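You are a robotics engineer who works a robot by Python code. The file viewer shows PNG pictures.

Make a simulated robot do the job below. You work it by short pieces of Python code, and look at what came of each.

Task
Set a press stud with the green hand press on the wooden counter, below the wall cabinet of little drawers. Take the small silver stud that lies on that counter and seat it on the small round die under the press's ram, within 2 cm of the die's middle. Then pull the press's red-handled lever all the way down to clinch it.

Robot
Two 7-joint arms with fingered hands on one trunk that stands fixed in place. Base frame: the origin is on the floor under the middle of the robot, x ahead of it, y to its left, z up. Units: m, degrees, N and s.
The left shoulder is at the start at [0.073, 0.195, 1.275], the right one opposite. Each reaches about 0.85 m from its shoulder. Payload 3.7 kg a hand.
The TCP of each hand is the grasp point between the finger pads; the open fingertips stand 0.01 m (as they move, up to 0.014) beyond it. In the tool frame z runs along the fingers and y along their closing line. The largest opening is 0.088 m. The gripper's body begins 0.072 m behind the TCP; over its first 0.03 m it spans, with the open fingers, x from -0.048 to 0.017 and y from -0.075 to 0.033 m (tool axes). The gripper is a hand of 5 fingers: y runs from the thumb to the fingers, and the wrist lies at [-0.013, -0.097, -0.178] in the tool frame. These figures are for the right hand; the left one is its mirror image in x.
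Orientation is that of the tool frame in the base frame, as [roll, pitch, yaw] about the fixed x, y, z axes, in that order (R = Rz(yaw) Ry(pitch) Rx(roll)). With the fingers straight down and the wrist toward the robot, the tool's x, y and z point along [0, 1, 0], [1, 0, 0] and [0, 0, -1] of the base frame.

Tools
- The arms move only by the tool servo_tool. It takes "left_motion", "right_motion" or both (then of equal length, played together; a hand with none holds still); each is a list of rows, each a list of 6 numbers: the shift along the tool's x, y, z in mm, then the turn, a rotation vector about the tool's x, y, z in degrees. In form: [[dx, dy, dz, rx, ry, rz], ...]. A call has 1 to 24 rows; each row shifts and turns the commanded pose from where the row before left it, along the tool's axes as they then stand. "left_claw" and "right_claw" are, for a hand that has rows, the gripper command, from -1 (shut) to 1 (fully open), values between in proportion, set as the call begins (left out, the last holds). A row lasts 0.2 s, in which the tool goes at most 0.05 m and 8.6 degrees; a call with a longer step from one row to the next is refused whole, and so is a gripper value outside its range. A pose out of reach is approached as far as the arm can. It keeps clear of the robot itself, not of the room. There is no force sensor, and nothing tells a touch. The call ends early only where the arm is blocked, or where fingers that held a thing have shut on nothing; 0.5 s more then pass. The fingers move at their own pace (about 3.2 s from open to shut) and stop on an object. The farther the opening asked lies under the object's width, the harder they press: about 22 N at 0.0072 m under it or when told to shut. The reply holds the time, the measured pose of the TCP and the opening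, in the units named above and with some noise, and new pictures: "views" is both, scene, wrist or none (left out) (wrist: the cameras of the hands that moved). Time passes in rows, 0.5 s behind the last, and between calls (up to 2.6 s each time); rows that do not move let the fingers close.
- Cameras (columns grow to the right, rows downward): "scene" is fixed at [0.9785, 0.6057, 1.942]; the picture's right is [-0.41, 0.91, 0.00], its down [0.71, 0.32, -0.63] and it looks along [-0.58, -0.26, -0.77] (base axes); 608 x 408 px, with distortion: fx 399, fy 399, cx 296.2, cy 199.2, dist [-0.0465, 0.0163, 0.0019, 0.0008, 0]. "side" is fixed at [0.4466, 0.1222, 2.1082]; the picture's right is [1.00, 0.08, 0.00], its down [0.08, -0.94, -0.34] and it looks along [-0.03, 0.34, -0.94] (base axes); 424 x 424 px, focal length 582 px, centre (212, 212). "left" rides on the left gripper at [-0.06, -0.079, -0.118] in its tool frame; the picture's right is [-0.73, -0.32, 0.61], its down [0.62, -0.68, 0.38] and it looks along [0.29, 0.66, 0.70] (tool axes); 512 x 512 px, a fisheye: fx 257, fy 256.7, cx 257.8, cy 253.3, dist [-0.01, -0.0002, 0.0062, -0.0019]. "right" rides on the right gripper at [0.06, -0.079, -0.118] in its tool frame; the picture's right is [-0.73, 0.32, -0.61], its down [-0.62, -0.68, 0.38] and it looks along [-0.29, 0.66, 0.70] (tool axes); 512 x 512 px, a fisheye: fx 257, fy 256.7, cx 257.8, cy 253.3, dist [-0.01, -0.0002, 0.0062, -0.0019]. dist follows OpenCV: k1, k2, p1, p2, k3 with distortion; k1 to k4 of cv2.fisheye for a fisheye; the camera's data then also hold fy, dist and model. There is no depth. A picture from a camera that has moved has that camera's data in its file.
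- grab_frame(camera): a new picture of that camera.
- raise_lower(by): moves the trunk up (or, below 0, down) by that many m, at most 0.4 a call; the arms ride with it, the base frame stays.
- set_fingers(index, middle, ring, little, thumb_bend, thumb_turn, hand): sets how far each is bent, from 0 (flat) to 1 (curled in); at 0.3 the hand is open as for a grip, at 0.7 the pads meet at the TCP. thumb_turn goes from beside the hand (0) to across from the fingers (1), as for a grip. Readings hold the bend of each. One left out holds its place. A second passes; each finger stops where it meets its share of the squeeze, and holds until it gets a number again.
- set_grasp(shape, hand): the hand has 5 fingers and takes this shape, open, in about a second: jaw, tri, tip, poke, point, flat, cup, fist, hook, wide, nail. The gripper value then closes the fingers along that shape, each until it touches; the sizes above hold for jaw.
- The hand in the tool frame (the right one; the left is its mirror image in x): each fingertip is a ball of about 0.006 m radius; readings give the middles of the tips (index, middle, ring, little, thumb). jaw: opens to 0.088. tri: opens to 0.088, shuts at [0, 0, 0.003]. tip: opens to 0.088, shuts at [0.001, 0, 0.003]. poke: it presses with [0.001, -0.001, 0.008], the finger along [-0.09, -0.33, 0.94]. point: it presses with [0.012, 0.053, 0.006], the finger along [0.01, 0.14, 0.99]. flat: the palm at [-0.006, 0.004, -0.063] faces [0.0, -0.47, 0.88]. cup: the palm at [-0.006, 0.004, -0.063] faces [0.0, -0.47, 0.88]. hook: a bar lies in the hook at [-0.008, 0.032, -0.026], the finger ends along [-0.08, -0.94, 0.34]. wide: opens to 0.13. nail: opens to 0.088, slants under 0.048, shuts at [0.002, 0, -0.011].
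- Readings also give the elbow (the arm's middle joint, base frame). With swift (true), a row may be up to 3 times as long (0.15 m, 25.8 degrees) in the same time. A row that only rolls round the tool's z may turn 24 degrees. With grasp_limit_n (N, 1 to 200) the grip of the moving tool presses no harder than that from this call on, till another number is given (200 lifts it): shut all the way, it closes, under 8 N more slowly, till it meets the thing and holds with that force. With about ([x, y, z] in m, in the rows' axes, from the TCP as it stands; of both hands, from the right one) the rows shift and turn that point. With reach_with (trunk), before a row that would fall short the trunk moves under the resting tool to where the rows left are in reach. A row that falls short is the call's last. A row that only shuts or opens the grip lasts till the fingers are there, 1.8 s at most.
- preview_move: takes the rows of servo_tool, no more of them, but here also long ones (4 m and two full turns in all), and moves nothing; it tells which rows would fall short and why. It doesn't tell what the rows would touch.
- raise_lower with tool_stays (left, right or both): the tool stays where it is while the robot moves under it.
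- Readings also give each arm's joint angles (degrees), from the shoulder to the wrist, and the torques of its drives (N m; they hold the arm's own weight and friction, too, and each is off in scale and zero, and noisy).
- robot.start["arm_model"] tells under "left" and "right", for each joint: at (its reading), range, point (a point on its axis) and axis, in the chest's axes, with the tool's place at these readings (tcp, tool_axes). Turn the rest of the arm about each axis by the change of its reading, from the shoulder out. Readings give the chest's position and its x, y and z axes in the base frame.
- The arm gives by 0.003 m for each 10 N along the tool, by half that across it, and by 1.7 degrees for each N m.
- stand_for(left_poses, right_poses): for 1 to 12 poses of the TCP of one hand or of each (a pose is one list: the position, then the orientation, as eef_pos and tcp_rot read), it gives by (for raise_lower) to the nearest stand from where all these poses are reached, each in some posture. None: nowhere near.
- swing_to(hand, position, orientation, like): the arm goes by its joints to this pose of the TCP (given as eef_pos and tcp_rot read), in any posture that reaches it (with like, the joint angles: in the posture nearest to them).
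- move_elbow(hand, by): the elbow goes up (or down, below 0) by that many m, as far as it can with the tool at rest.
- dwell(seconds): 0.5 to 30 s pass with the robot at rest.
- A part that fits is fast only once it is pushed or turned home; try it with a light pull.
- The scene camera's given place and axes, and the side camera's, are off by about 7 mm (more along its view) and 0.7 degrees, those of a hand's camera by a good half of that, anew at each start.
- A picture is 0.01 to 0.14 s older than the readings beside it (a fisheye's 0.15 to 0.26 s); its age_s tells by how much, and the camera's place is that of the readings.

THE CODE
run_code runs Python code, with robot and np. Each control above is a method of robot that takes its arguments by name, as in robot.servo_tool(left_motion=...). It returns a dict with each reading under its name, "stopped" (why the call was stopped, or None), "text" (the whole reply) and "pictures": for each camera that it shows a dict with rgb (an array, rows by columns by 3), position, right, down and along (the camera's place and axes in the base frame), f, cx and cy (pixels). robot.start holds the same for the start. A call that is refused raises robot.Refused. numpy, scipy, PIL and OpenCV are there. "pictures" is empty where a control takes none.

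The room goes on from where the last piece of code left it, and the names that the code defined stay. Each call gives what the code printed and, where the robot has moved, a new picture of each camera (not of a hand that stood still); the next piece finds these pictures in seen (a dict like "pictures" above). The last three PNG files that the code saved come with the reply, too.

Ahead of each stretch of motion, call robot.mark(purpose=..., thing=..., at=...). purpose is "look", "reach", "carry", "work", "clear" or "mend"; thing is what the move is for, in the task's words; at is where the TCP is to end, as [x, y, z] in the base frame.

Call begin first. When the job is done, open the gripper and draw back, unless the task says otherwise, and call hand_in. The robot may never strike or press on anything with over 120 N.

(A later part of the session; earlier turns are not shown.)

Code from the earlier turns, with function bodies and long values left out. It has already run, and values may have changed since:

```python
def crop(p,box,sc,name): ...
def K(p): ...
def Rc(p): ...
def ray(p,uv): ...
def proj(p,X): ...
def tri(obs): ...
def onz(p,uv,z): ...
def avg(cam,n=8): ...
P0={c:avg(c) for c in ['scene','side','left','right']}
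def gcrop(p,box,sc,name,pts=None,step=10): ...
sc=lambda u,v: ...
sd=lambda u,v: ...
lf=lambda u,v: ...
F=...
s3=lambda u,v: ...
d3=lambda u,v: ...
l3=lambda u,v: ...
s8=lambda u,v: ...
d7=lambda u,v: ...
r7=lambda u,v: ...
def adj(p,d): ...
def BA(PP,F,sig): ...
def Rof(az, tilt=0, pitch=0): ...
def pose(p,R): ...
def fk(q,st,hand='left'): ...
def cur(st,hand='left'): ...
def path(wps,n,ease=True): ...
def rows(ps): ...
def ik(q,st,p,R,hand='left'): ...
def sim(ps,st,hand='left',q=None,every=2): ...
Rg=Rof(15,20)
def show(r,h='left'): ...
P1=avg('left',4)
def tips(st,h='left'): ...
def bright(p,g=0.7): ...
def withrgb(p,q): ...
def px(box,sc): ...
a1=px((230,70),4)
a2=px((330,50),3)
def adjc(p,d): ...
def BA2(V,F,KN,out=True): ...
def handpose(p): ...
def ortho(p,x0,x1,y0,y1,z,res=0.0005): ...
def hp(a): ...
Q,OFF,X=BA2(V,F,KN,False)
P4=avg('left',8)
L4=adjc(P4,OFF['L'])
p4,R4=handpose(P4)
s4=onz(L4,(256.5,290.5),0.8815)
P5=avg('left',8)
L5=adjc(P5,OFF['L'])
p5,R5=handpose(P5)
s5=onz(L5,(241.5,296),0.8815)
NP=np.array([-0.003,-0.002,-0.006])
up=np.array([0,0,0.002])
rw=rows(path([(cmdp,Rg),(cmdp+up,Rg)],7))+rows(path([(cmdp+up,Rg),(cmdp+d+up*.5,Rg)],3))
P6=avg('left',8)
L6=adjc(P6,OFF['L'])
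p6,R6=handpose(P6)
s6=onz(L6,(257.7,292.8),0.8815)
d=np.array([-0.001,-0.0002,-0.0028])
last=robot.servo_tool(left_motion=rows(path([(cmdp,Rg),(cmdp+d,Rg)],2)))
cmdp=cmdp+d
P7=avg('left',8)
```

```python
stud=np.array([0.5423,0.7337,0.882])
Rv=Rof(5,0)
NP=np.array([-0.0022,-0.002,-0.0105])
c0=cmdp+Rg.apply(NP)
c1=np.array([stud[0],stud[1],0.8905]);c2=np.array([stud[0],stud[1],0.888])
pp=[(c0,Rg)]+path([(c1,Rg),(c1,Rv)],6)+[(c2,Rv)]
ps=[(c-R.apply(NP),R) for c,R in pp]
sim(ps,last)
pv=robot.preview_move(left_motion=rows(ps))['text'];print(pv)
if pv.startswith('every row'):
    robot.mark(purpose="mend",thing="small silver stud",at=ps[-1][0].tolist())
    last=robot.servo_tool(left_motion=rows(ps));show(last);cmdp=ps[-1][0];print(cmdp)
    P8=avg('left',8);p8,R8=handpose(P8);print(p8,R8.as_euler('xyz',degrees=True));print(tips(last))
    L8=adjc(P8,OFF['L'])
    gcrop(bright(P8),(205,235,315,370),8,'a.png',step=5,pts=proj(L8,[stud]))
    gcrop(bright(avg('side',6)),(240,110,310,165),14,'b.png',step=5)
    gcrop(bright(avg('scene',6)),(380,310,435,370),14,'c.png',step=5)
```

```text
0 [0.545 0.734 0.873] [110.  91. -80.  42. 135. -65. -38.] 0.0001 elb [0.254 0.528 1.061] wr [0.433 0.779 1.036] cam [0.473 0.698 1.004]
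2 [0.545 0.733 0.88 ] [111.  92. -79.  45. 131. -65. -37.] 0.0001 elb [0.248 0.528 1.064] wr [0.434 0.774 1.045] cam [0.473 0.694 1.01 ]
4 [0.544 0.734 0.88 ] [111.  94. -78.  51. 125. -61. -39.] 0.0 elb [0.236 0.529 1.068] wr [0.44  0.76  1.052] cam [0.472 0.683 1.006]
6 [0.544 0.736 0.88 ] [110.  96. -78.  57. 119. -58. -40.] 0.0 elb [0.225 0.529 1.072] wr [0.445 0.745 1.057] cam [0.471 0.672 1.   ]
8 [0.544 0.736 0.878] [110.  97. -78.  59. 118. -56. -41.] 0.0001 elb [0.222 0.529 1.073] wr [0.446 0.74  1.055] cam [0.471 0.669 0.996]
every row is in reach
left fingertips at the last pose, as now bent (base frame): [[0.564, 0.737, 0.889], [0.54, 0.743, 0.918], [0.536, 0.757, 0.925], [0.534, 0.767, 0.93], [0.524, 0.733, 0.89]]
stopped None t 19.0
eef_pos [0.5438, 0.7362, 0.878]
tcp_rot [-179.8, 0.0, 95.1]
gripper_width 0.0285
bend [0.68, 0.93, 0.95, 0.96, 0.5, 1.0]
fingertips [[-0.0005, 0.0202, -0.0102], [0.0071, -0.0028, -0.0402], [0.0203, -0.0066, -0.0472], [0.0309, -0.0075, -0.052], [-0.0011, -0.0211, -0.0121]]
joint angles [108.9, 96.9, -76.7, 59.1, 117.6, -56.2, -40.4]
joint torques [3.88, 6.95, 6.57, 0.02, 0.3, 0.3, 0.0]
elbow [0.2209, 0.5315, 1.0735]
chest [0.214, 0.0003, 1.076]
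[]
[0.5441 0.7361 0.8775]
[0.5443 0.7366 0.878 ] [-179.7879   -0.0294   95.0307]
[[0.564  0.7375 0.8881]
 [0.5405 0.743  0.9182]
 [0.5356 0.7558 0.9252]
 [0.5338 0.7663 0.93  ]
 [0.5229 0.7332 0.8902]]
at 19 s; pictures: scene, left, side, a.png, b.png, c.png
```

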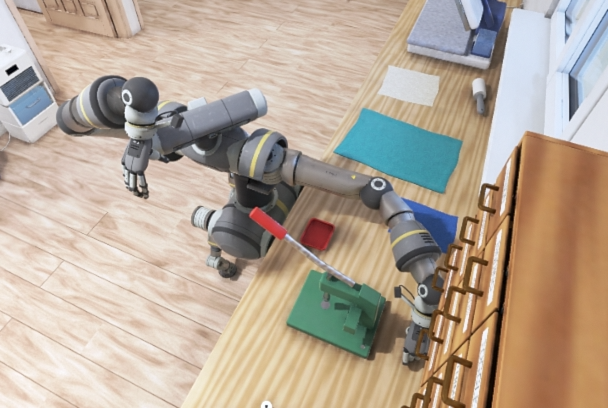

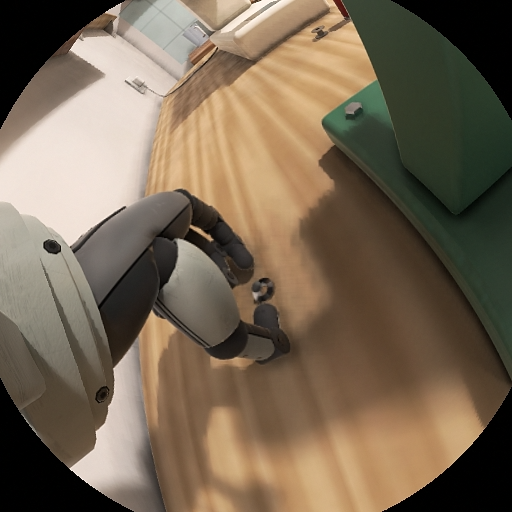

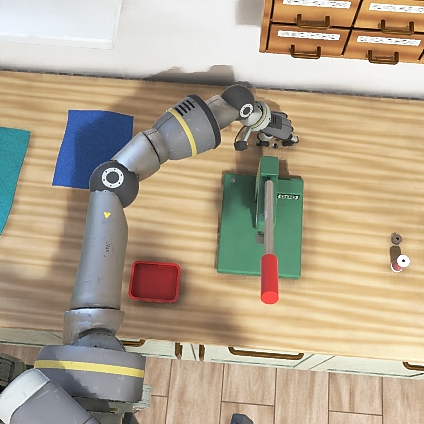

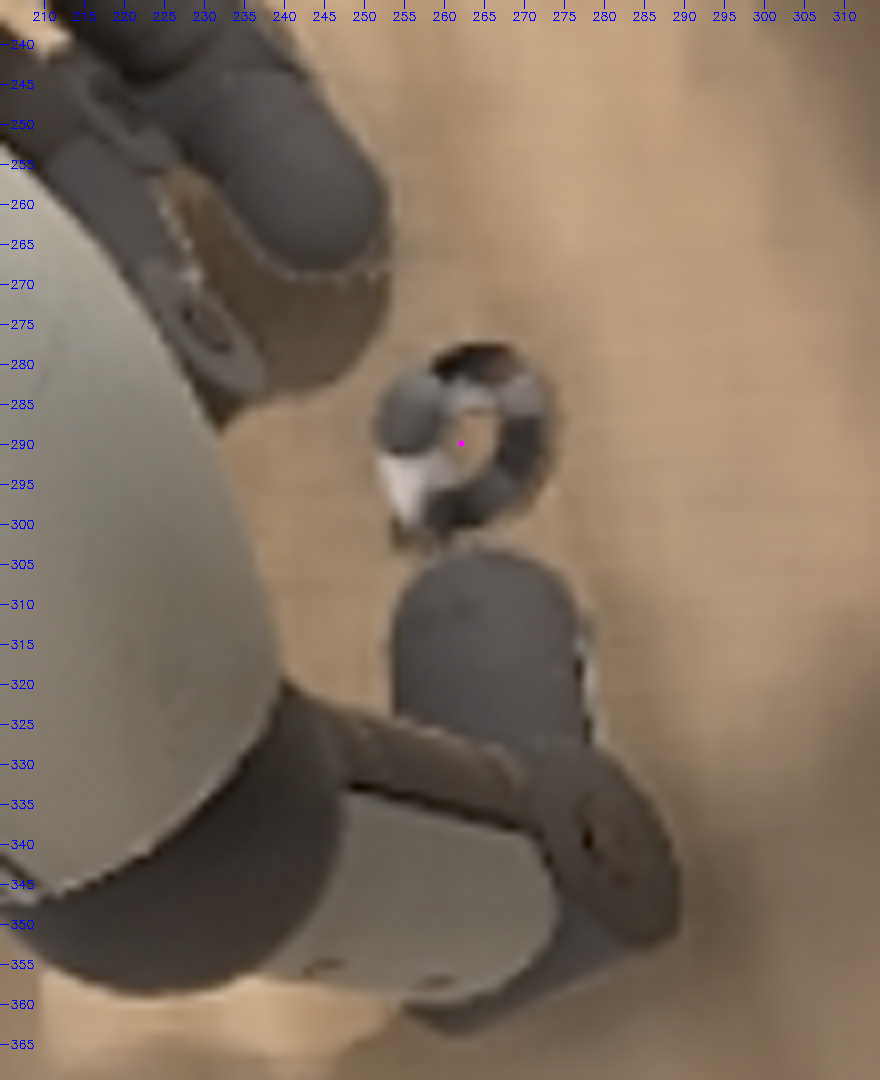

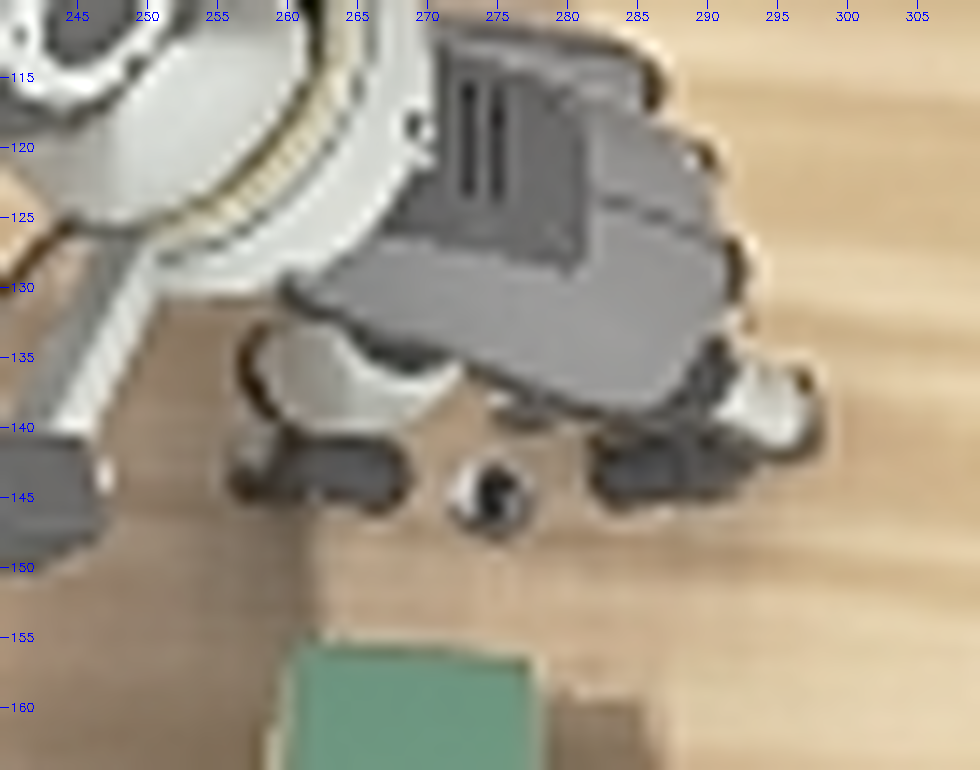

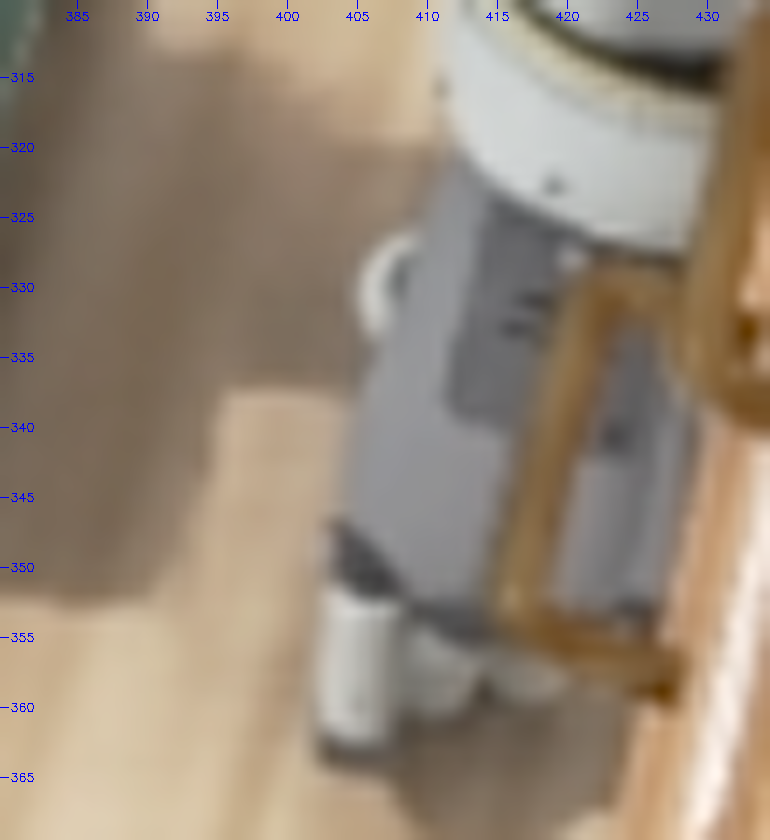

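```python
d=np.array([0,-0.0005,-0.0032])
robot.mark(purpose="mend",thing="small silver stud",at=(cmdp+d).tolist())
last=robot.servo_tool(left_motion=rows([(cmdp,Rv),(cmdp+d,Rv)]));show(last);cmdp=cmdp+d
P9=avg('left',6);print(handpose(P9)[0])
gcrop(bright(P9),(205,235,315,370),8,'c.png',step=5)
last=robot.servo_tool(left_motion=[[0]*6],left_claw=-1,grasp_limit_n=5);show(last)
P10=avg('left',8);print(handpose(P10)[0]);print(tips(last))
gcrop(bright(P10),(205,235,315,370),8,'a.png',step=5)
gcrop(bright(avg('side',6)),(240,110,310,165),14,'b.png',step=5)
```

```text
stopped None t 19.4
eef_pos [0.5435, 0.7364, 0.8757]
tcp_rot [-179.9, 0.0, 95.2]
gripper_width 0.0286
bend [0.68, 0.93, 0.95, 0.96, 0.5, 1.0]
fingertips [[-0.0008, 0.0199, -0.0113], [0.0071, -0.0028, -0.0402], [0.0203, -0.0066, -0.0472], [0.0309, -0.0075, -0.052], [-0.0011, -0.0211, -0.0121]]
joint angles [108.7, 96.9, -77.0, 59.1, 118.1, -55.8, -40.5]
joint torques [3.18, 5.74, 5.99, 0.1, 0.23, 0.16, -0.02]
elbow [0.2209, 0.5315, 1.0735]
chest [0.2138, 0.0002, 1.0761]
[]
[0.5444 0.7357 0.8766]
stopped None t 21.1
eef_pos [0.5446, 0.7367, 0.874]
tcp_rot [-179.8, 0.0, 95.2]
gripper_width 0.0107
bend [0.74, 0.97, 0.98, 0.99, 0.5, 1.0]
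fingertips [[-0.0031, 0.0099, -0.0114], [0.007, -0.0029, -0.0435], [0.0218, -0.006, -0.0498], [0.0305, -0.0059, -0.055], [-0.002, -0.0147, -0.0121]]
joint angles [108.7, 96.9, -77.1, 59.1, 118.1, -55.8, -40.6]
joint torques [3.88, 6.49, 6.23, 0.28, 0.04, 0.17, 0.07]
elbow [0.2267, 0.5283, 1.0736]
chest [0.2138, 0.0001, 1.076]
[]
[0.5438 0.735  0.8766]
[[0.5548 0.7345 0.8854]
 [0.5412 0.7434 0.9175]
 [0.5368 0.7579 0.9238]
 [0.5362 0.7666 0.929 ]
 [0.5302 0.7334 0.8862]]
at 21 s; pictures: scene, left, side, c.png, a.png, b.png
```

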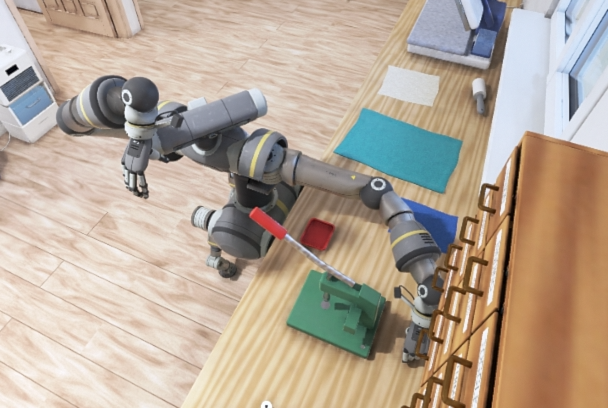

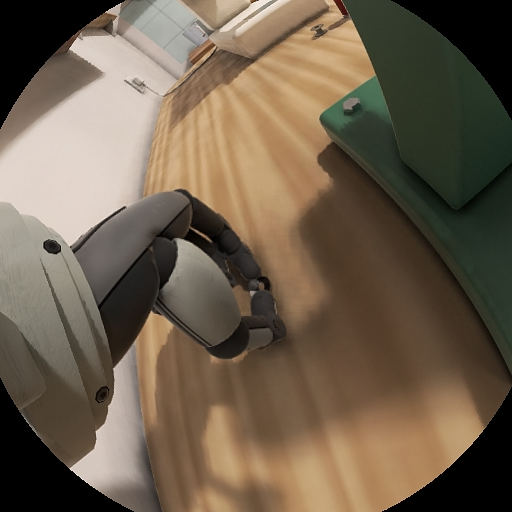

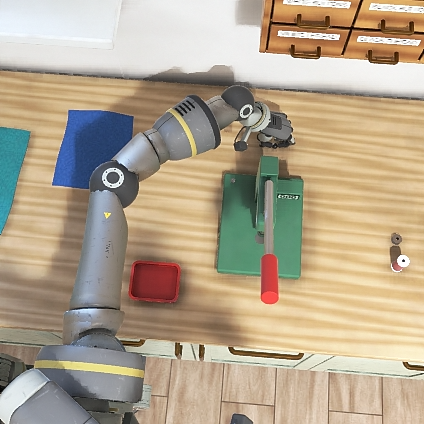

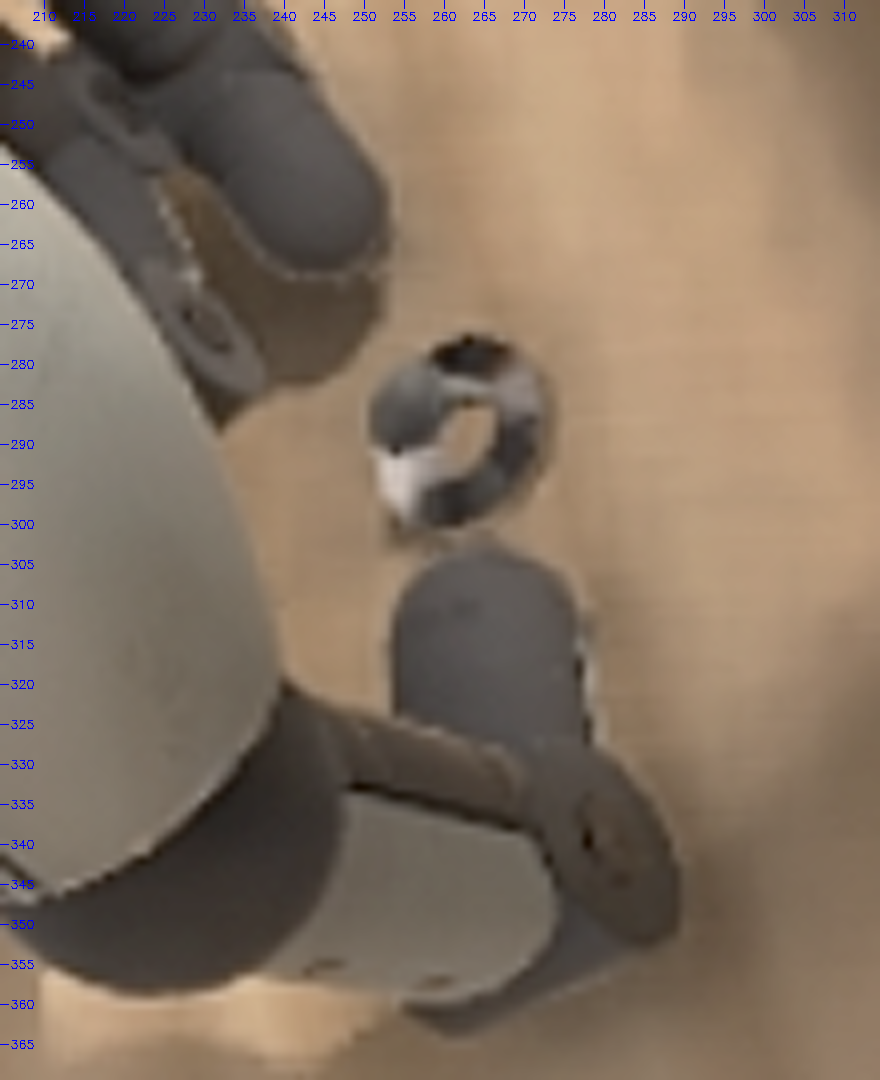

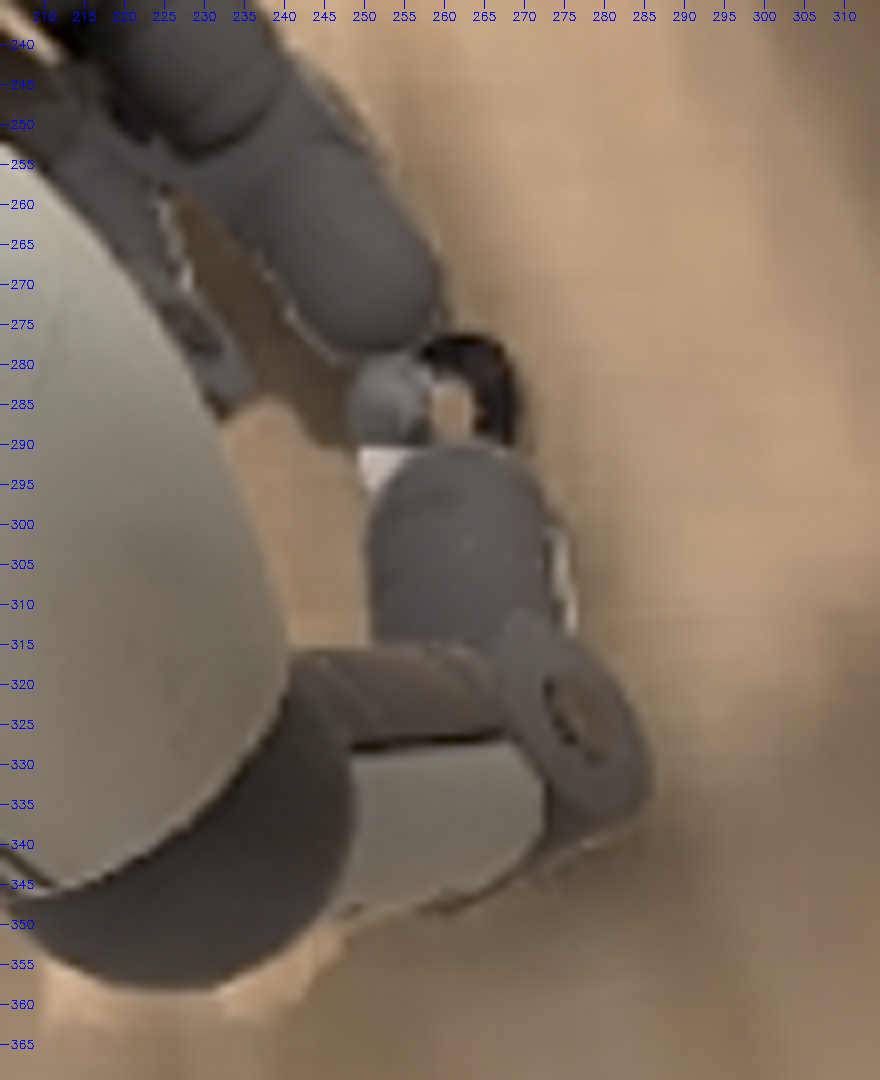

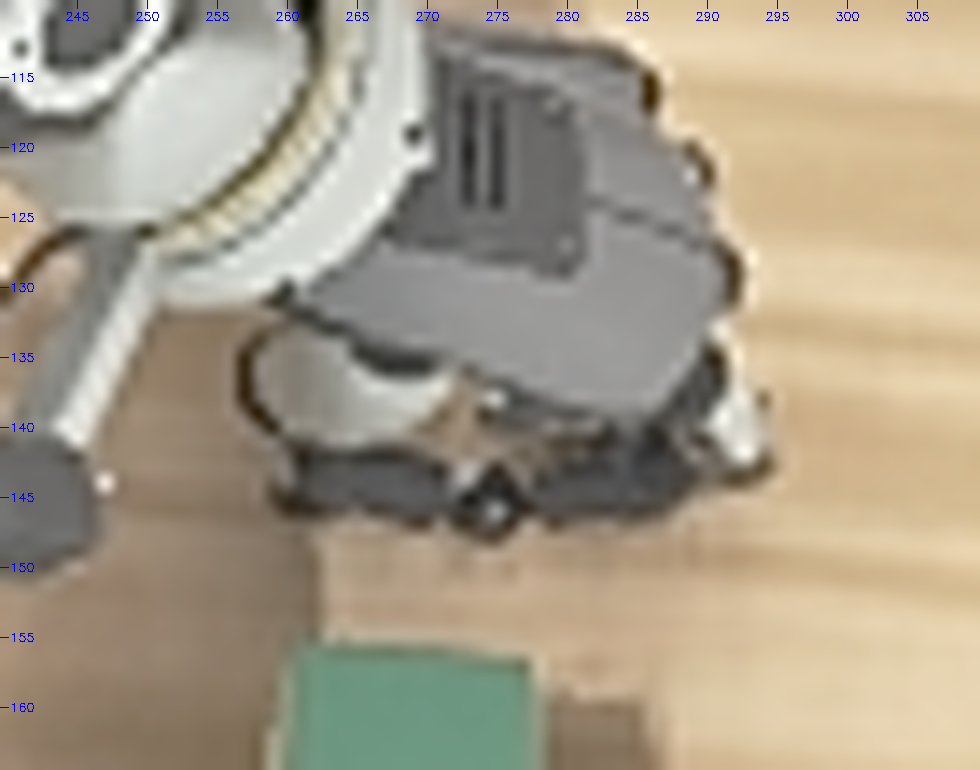

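```python
d=np.array([0,0,0.028])
robot.mark(purpose="carry",thing="small silver stud",at=(cmdp+d).tolist())
last=robot.servo_tool(left_motion=[[0,0,-4,0,0,0]]+[[0,0,-8,0,0,0]]*3);show(last);cmdp=cmdp+d
P11=avg('left',8);print(handpose(P11)[0],cmdp);print(tips(last))
gcrop(bright(P11),(205,235,315,370),8,'a.png',step=5)
gcrop(bright(avg('side',6)),(240,110,310,165),14,'b.png',step=5)
```

```text
stopped None t 22.3
eef_pos [0.5427, 0.736, 0.902]
tcp_rot [-179.8, 0.0, 95.2]
gripper_width 0.0104
bend [0.74, 0.99, 1.0, 1.0, 0.5, 1.0]
fingertips [[-0.0031, 0.0099, -0.0114], [0.0073, -0.0033, -0.047], [0.021, -0.0052, -0.0526], [0.03, -0.0052, -0.0586], [-0.002, -0.0147, -0.0121]]
joint angles [109.6, 97.1, -72.6, 59.3, 114.1, -59.9, -38.3]
joint torques [4.46, 5.54, 6.72, 0.15, 0.16, 0.23, 0.05]
elbow [0.2221, 0.5298, 1.0761]
chest [0.2138, 0.0001, 1.076]
[]
[0.5432 0.7361 0.9016] [0.5441 0.7356 0.9023]
[[0.5529 0.7338 0.9134]
 [0.5389 0.743  0.949 ]
 [0.5358 0.7565 0.9546]
 [0.535  0.7654 0.9606]
 [0.5283 0.7327 0.9142]]
at 22 s; pictures: scene, left, side, a.png, b.png
```

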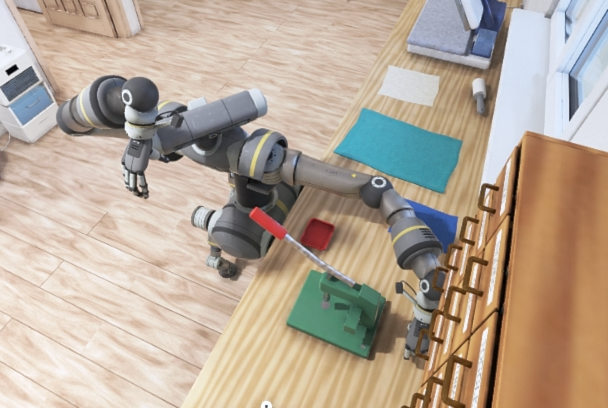

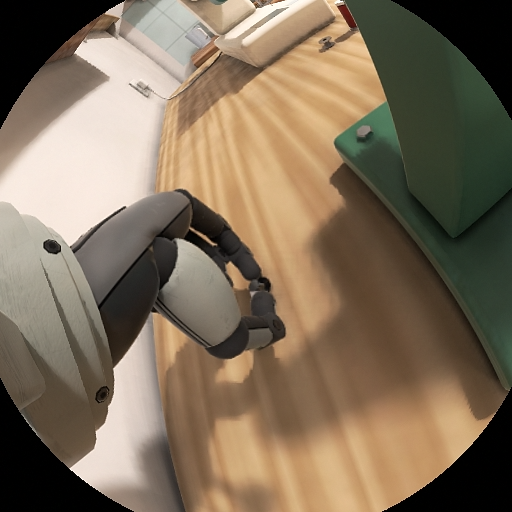

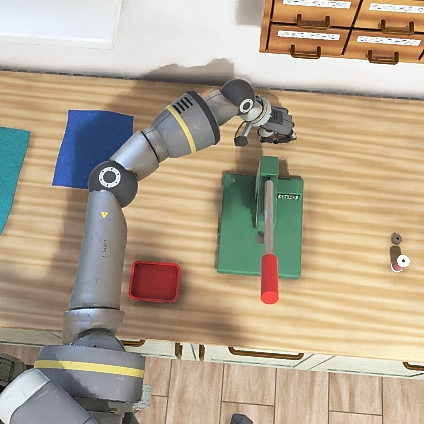

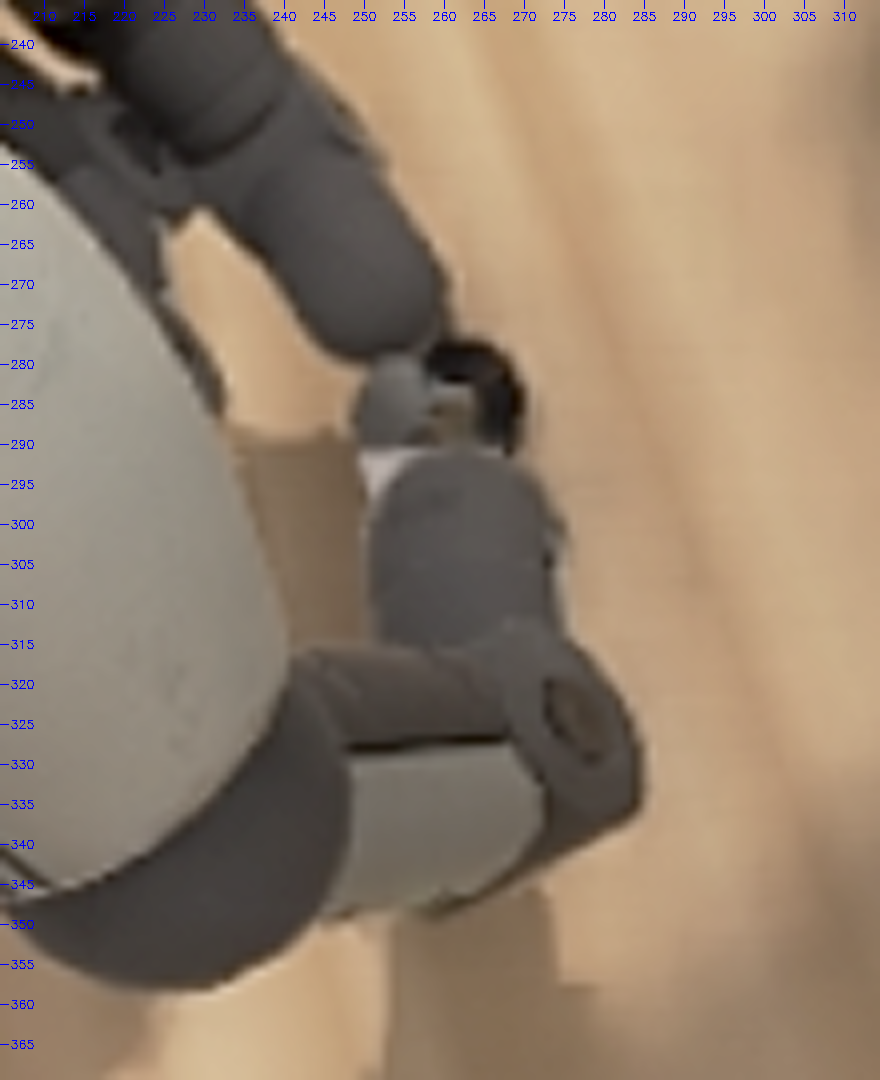

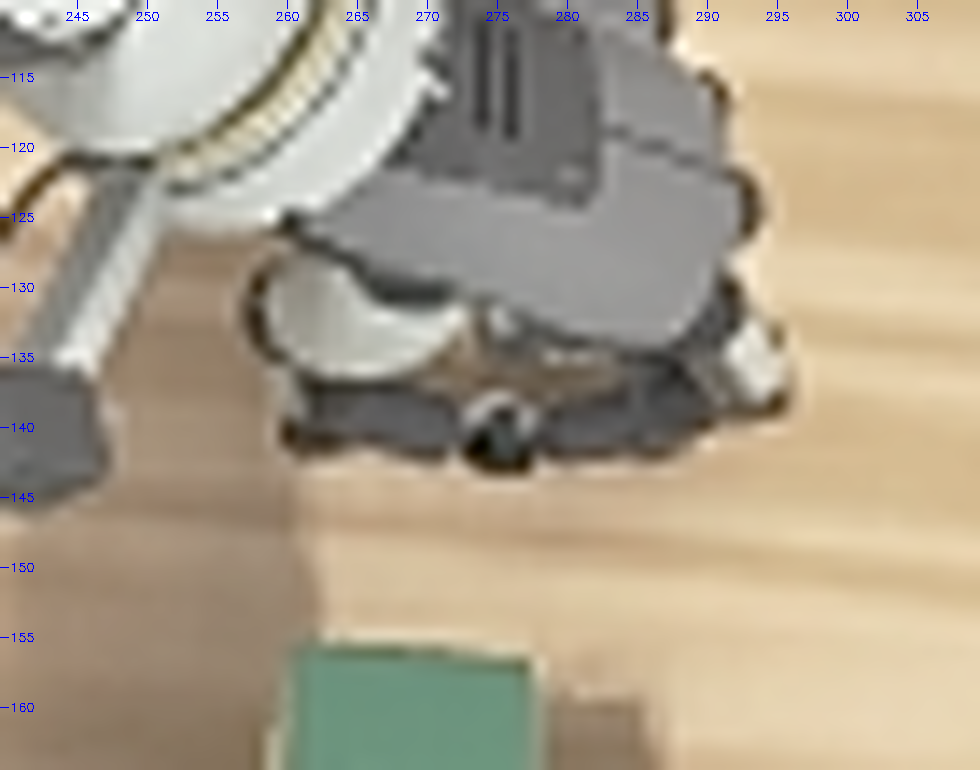

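```python
SP=np.array([-0.002,-0.002,-0.0065])
def seg(a,b,r,n=6): return [list(np.array(a)*(1-t)+np.array(b)*t)+[r] for t in np.linspace(0,1,n)]
HM={'index':seg([-.003,.01,-.011],[-.001,.035,-.017],.007)+seg([-.001,.035,-.017],[-.002,.047,-.035],.008)+seg([-.002,.047,-.035],[-.006,.02,-.07],.01),
'thumb':seg([-.002,-.015,-.012],[-.001,-.038,-.015],.008)+seg([-.001,-.038,-.015],[-.002,-.04,-.045],.01)+seg([-.002,-.038,-.048],[-.003,-.03,-.08],.016),
'palm':seg([-.006,.015,-.068],[-.006,-.045,-.112],.015)+seg([.033,.02,-.07],[.033,-.045,-.112],.016),
'curl':seg([.012,.025,-.04],[.038,.025,-.048],.012),
'flange':seg([.013,-.055,-.122],[.013,-.097,-.178],.04),
'cam':[[-.063,-.086,-.125,.024]]+seg([-.06,-.085,-.125],[-.02,-.08,-.155],.012)}
def dbox(Pt,lo,hi):
    q=np.maximum(np.array(lo)-Pt,Pt-np.array(hi));return np.linalg.norm(np.maximum(q,0),axis=1)+np.minimum(q.max(1),0)
def dcap(Pt,a,b,r):
    a=np.array(a);b=np.array(b);t=np.clip((Pt-a)@(b-a)/((b-a)@(b-a)),0,1);return np.linalg.norm(Pt-a-t[:,None]*(b-a),axis=1)-r
OB={'ramtip':lambda P:dcap(P,[.52,.496,.949],[.52,.496,.955],.009),'ram':lambda P:dcap(P,[.52,.496,.95],[.52,.496,1.09],.006),
'head':lambda P:dbox(P,[.502,.478,1.0],[.537,.58,1.057]),'col':lambda P:dbox(P,[.501,.56,.9],[.538,.63,1.07]),
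'lever':lambda P:np.minimum(dcap(P,[.52,.56,1.076],[.52,.47,1.115],.008),dcap(P,[.52,.47,1.115],[.52,.377,1.177],.008)),
'handle':lambda P:dcap(P,[.52,.377,1.177],[.52,.302,1.227],.014),'cab':lambda P:dbox(P,[.48,.69,1.25],[1.2,.9,1.7])}
def clear(p,R,n=3,OB=OB):
    o=[]
    for k,v in HM.items():
        v=np.array(v);Pt=p+R.apply(v[:,:3])
        for j,f in OB.items(): o.append((round(float((f(Pt)-v[:,3]).min())*1000),k,j))
    return sorted(o)[:n]
die=X['die'].copy()
for az in [45,60,75,90]:
    for tilt in [22,26,30,35]:
        R=Rof(az,tilt);p=die+[0,0,.0055]-R.apply(SP);print(az,tilt,clear(p,R))
Rp=Rof(60,30)
pre=die+[-0.025,0.008,.022]-Rp.apply(SP)
ps=path([(cmdp,Rv),([0.485,0.715,0.945],Rof(12,8)),([0.44,0.635,0.955],Rof(30,18)),([0.452,0.54,0.945],Rof(50,27)),(pre,Rp)],22)
sim(ps,last)
for p,R in ps[::2]: print(clear(p,R,2))
print(robot.preview_move(left_motion=rows(ps))['text'])
```

```text
45 22 [(-6, 'palm', 'col'), (-4, 'curl', 'col'), (0, 'palm', 'head')]
45 26 [(-6, 'palm', 'col'), (-5, 'curl', 'col'), (4, 'palm', 'head')]
45 30 [(-6, 'curl', 'col'), (-5, 'palm', 'col'), (8, 'palm', 'head')]
45 35 [(-7, 'curl', 'col'), (-4, 'palm', 'col'), (8, 'index', 'col')]
60 22 [(2, 'palm', 'head'), (2, 'palm', 'ram'), (6, 'index', 'col')]
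60 26 [(5, 'index', 'col'), (6, 'palm', 'head'), (7, 'curl', 'col')]
60 30 [(4, 'index', 'col'), (7, 'curl', 'col'), (10, 'palm', 'head')]
60 35 [(3, 'index', 'col'), (7, 'curl', 'col'), (13, 'palm', 'ramtip')]
75 22 [(2, 'palm', 'head'), (3, 'palm', 'ram'), (4, 'index', 'col')]
75 26 [(3, 'index', 'col'), (7, 'palm', 'head'), (7, 'palm', 'ram')]
75 30 [(3, 'index', 'col'), (10, 'palm', 'ramtip'), (11, 'palm', 'ram')]
75 35 [(2, 'index', 'col'), (13, 'palm', 'ramtip'), (15, 'palm', 'ram')]
90 22 [(-2, 'palm', 'head'), (3, 'palm', 'ram'), (5, 'index', 'col')]
90 26 [(4, 'palm', 'head'), (5, 'index', 'col'), (7, 'palm', 'ram')]
90 30 [(5, 'index', 'col'), (10, 'palm', 'head'), (10, 'palm', 'ramtip')]
90 35 [(5, 'index', 'col'), (14, 'palm', 'ramtip'), (16, 'palm', 'ram')]
0 [0.544 0.736 0.902] [110.  97. -72.  59. 114. -60. -38.] 0.0 elb [0.221 0.529 1.076] wr [0.446 0.74  1.08 ] cam [0.471 0.669 1.02 ]
2 [0.529 0.734 0.915] [110.  99. -72.  61. 115. -62. -36.] 0.0001 elb [0.208 0.528 1.081] wr [0.431 0.741 1.092] cam [0.457 0.669 1.034]
4 [0.509 0.728 0.931] [110. 103. -71.  64. 116. -63. -33.] 0.0 elb [0.187 0.526 1.087] wr [0.409 0.739 1.107] cam [0.439 0.666 1.053]
6 [0.488 0.717 0.944] [111. 108. -71.  69. 117. -64. -28.] 0.0 elb [0.162 0.521 1.095] wr [0.386 0.732 1.119] cam [0.419 0.658 1.069]
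8 [0.465 0.695 0.95 ] [111. 115. -73.  79. 119. -60. -19.] 0.0001 elb [0.124 0.509 1.105] wr [0.358 0.71  1.121] cam [0.4   0.637 1.077]
10 [0.445 0.659 0.954] [110. 123. -75.  92. 119. -54.  -6.] 0.0001 elb [0.081 0.489 1.119] wr [0.331 0.671 1.122] cam [0.384 0.601 1.083]
12 [0.44  0.621 0.955] [108. 129. -76. 103. 116. -46.   8.] 0.0001 elb [0.055 0.471 1.135] wr [0.32  0.627 1.118] cam [0.383 0.563 1.086]
14 [0.444 0.581 0.952] [103. 135. -76. 115. 110. -36.  26.] 0.0001 elb [0.04  0.452 1.161] wr [0.317 0.578 1.11 ] cam [0.389 0.521 1.083]
16 [0.45  0.547 0.947] [ 95. 139. -75. 124. 100. -26.  48.] 0.0001 elb [0.042 0.437 1.197] wr [0.318 0.535 1.1  ] cam [0.398 0.487 1.079]
18 [0.462 0.526 0.939] [ 88. 139. -73. 130.  81. -21.  75.] 0.0001 elb [0.057 0.435 1.22 ] wr [0.328 0.505 1.09 ] cam [0.412 0.464 1.072]
20 [0.481 0.512 0.929] [ 93. 134. -73. 133.  64. -29.  94.] 0.0 elb [0.061 0.454 1.192] wr [0.347 0.484 1.078] cam [0.434 0.449 1.061]
22 [0.497 0.505 0.921] [ 96. 130. -74. 134.  57. -35. 103.] 0.0001 elb [0.071 0.469 1.171] wr [0.362 0.471 1.068] cam [0.451 0.44  1.053]
[(27, 'cam', 'col'), (69, 'cam', 'head')]
[(38, 'cam', 'col'), (76, 'cam', 'head')]
[(52, 'cam', 'col'), (82, 'flange', 'col')]
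[(68, 'cam', 'col'), (77, 'palm', 'col')]
[(65, 'index', 'col'), (66, 'palm', 'col')]
[(46, 'index', 'col'), (52, 'palm', 'col')]
[(26, 'index', 'col'), (44, 'palm', 'col')]
[(19, 'index', 'col'), (43, 'index', 'head')]
[(20, 'index', 'col'), (29, 'index', 'head')]
[(13, 'index', 'col'), (27, 'index', 'head')]
[(-3, 'index', 'col'), (21, 'curl', 'col')]
[(-4, 'index', 'col'), (13, 'palm', 'head')]
every row is in reach
left fingertips at the last pose, as now bent (base frame): [[0.5, 0.515, 0.931], [0.47, 0.517, 0.957], [0.456, 0.523, 0.956], [0.447, 0.528, 0.955], [0.487, 0.495, 0.932]]
at 22 s; pictures: scene, side
```

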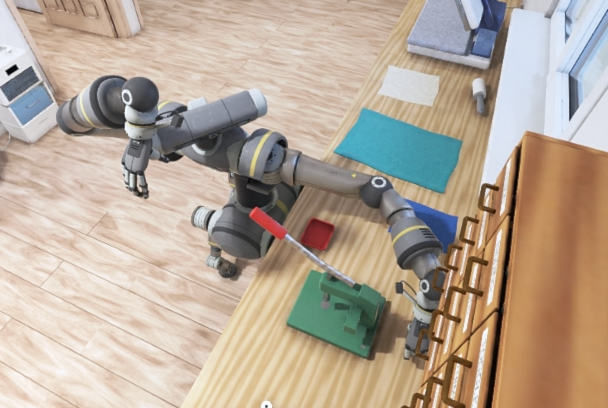

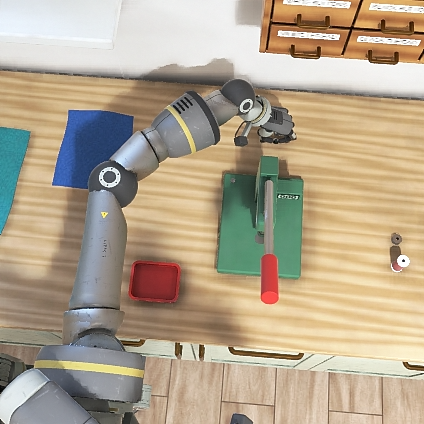

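```python
print('col base',onz(Q['L2'],a2(203,842),0.905),onz(Q['L2'],a2(404,768),0.905),onz(Q['L2'],a2(157,720),0.905))
print('col front base L1',onz(Q['L1'],a1(180,930),0.905))
p11,R11=handpose(P11)
def onplane(p,uv,P0_,n):
    o,d=ray(p,uv);return o+d*((P0_-o)@n)/(d@n)
nx=R11.apply([1,0,0])
for nm,uv in dict(idxPIP=(296,138),idxDIP=(287,141.5),mcp=(293,124),thIP=(260,140),thMCP=(257,131),palm=(284,135)).items():
    print(nm,R11.inv().apply(onplane(Q['side'],uv,p11-nx*0.006,nx)-p11))
L1=Q['L1']
gcrop(bright(P1,.6),(220,215,320,335),8,'a.png',step=5)
gcrop(bright(P0['left'],.6),(265,262,350,350),10,'b.png',step=5)
ex=np.array([1.,0,0]);f0=np.array([.5025,0,0]);f1=np.array([.5365,0,0])
for uv in [a1(212,752),a1(62,872),a1(165,700)]: print(onplane(L1,uv,f0,ex))
for uv in [s8(326,322),s8(612,452),s8(328,258),s8(630,385),s8(640,560)]: print(onplane(Q['scene'],uv,f1,ex))
```

```text
col base [0.5036 0.6338 0.905 ] [0.503  0.5754 0.905 ] [0.5378 0.6346 0.905 ]
col front base L1 [0.5062 0.5795 0.905 ]
idxPIP [-0.006   0.0433 -0.0238]
idxDIP [-0.006   0.025  -0.0062]
mcp [-0.006   0.0276 -0.0909]
thIP [-0.006  -0.0378 -0.0144]
thMCP [-0.006  -0.048  -0.0589]
palm [-0.006   0.0142 -0.039 ]
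[0.5025 0.4834 1.012 ]
[0.5025 0.574  1.0131]
[0.5025 0.4768 1.0569]
[0.5365 0.4832 1.0158]
[0.5365 0.5797 1.0046]
[0.5365 0.4817 1.0579]
[0.5365 0.5795 1.0522]
[0.5365 0.5978 0.9367]
at 22 s; pictures: a.png, b.png
```

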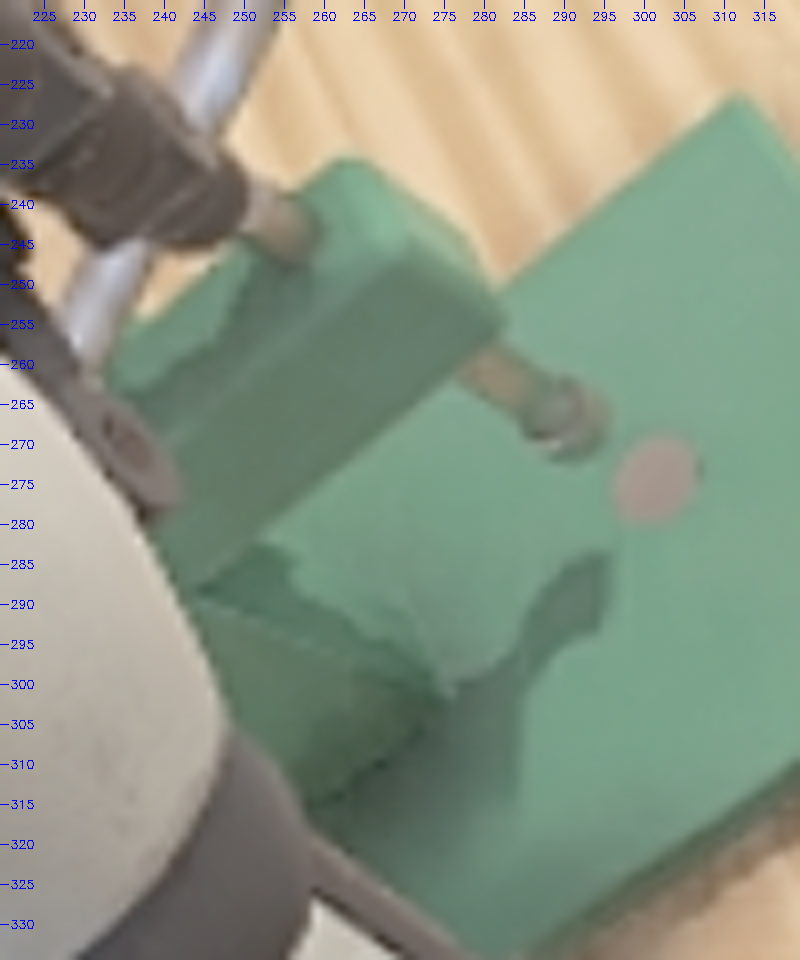

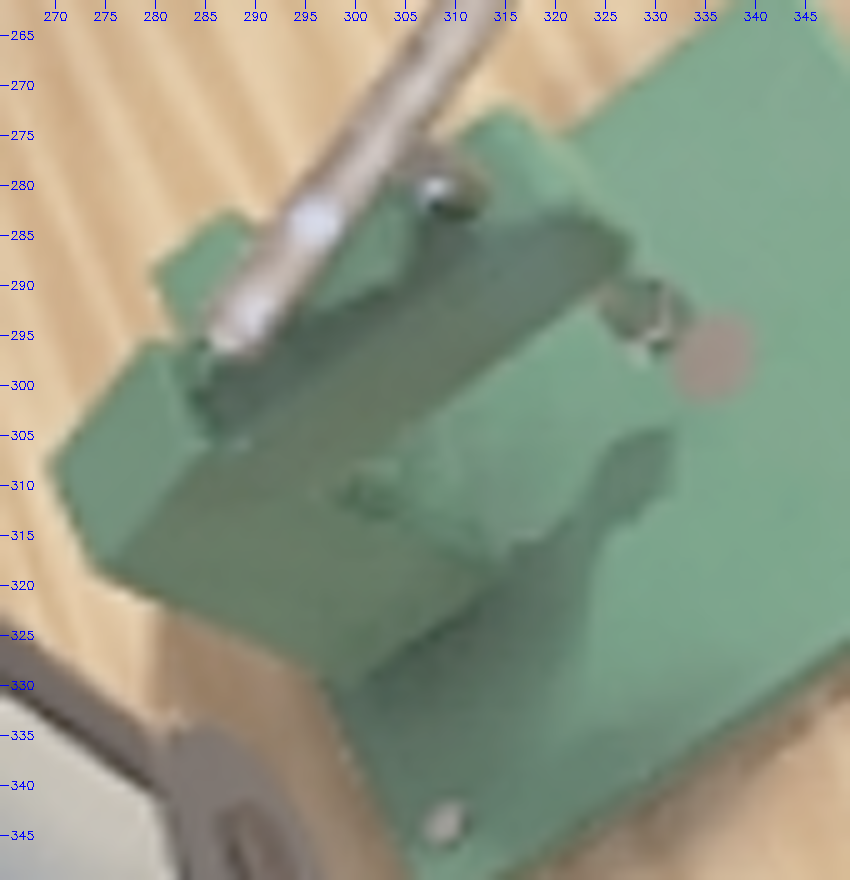

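```python
OB['head']=lambda P:dbox(P,[.502,.478,1.01],[.537,.58,1.058]);OB['col']=lambda P:dbox(P,[.502,.574,.9],[.538,.635,1.07])
for az in [55,60,65,70]:
    for tilt in [25,28]:
        R=Rof(az,tilt);p=die+[0,0,.0055]-R.apply(SP);print(az,tilt,clear(p,R))
Rp=Rof(62,28)
pre=die+[-0.02,0.002,.02]-Rp.apply(SP)
ps=path([(cmdp,Rv),([0.485,0.715,0.94],Rof(12,7)),([0.436,0.635,0.95],Rof(30,16)),([0.45,0.538,0.94],Rof(50,25)),(pre,Rp)],24)
print(min(clear(p,R,1) for p,R in ps))
pv=robot.preview_move(left_motion=rows(ps))['text'];print(pv)
if pv.startswith('every row'):
    robot.mark(purpose="carry",thing="small silver stud",at=pre.tolist())
    last=robot.servo_tool(left_motion=rows(ps));show(last);cmdp=pre.copy();print(cmdp)
    P12=avg('left',8);p12,R12=handpose(P12);print(p12,R12.as_euler('xyz',degrees=True))
    L12=adjc(P12,OFF['L']);S12=avg('scene',6);D12=avg('side',6)
    pts=[die,X['ram_bot'],p12+R12.apply(SP)]
    gcrop(bright(P12),(180,170,340,370),5,'a.png',step=10,pts=proj(L12,pts))
    gcrop(bright(D12),(200,190,300,290),9,'b.png',pts=proj(Q['side'],pts))
    gcrop(bright(S12),(280,240,370,330),10,'c.png',pts=proj(Q['scene'],pts))
```

```text
55 25 [(6, 'palm', 'ram'), (7, 'palm', 'ramtip'), (12, 'palm', 'head')]
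55 28 [(9, 'palm', 'ram'), (9, 'palm', 'ramtip'), (15, 'curl', 'col')]
60 25 [(6, 'palm', 'ram'), (7, 'palm', 'ramtip'), (13, 'palm', 'head')]
60 28 [(9, 'palm', 'ram'), (9, 'palm', 'ramtip'), (16, 'palm', 'head')]
65 25 [(6, 'palm', 'ram'), (7, 'palm', 'ramtip'), (12, 'palm', 'head')]
65 28 [(9, 'palm', 'ram'), (9, 'palm', 'ramtip'), (16, 'thumb', 'ramtip')]
70 25 [(6, 'palm', 'ram'), (7, 'palm', 'ramtip'), (12, 'palm', 'head')]
70 28 [(9, 'palm', 'ram'), (9, 'palm', 'ramtip'), (16, 'palm', 'head')]
[(10, 'index', 'col')]
every row is in reach
left fingertips at the last pose, as now bent (base frame): [[0.505, 0.509, 0.93], [0.476, 0.51, 0.957], [0.461, 0.515, 0.956], [0.452, 0.52, 0.955], [0.492, 0.489, 0.93]]
stopped None t 27.5
eef_pos [0.5055, 0.5001, 0.9186]
tcp_rot [179.8, 27.7, 152.0]
gripper_width 0.0103
bend [0.74, 0.99, 1.0, 1.0, 0.5, 1.0]
fingertips [[-0.0039, 0.0086, -0.0113], [0.0073, -0.0033, -0.047], [0.021, -0.0052, -0.0526], [0.03, -0.0052, -0.0586], [-0.002, -0.0147, -0.0121]]
joint angles [104.7, 125.7, -76.6, 135.2, 55.9, -46.9, 101.9]
joint torques [-1.17, 4.94, 6.85, 0.27, -0.38, 0.23, 0.05]
elbow [0.0785, 0.4823, 1.1409]
chest [0.2142, -0.0, 1.0775]
[]
[0.5017 0.4991 0.9186]
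[0.5056 0.4992 0.9191] [179.6446  27.8499 151.8361]
at 28 s; pictures: scene, left, side, a.png, b.png, c.png
```

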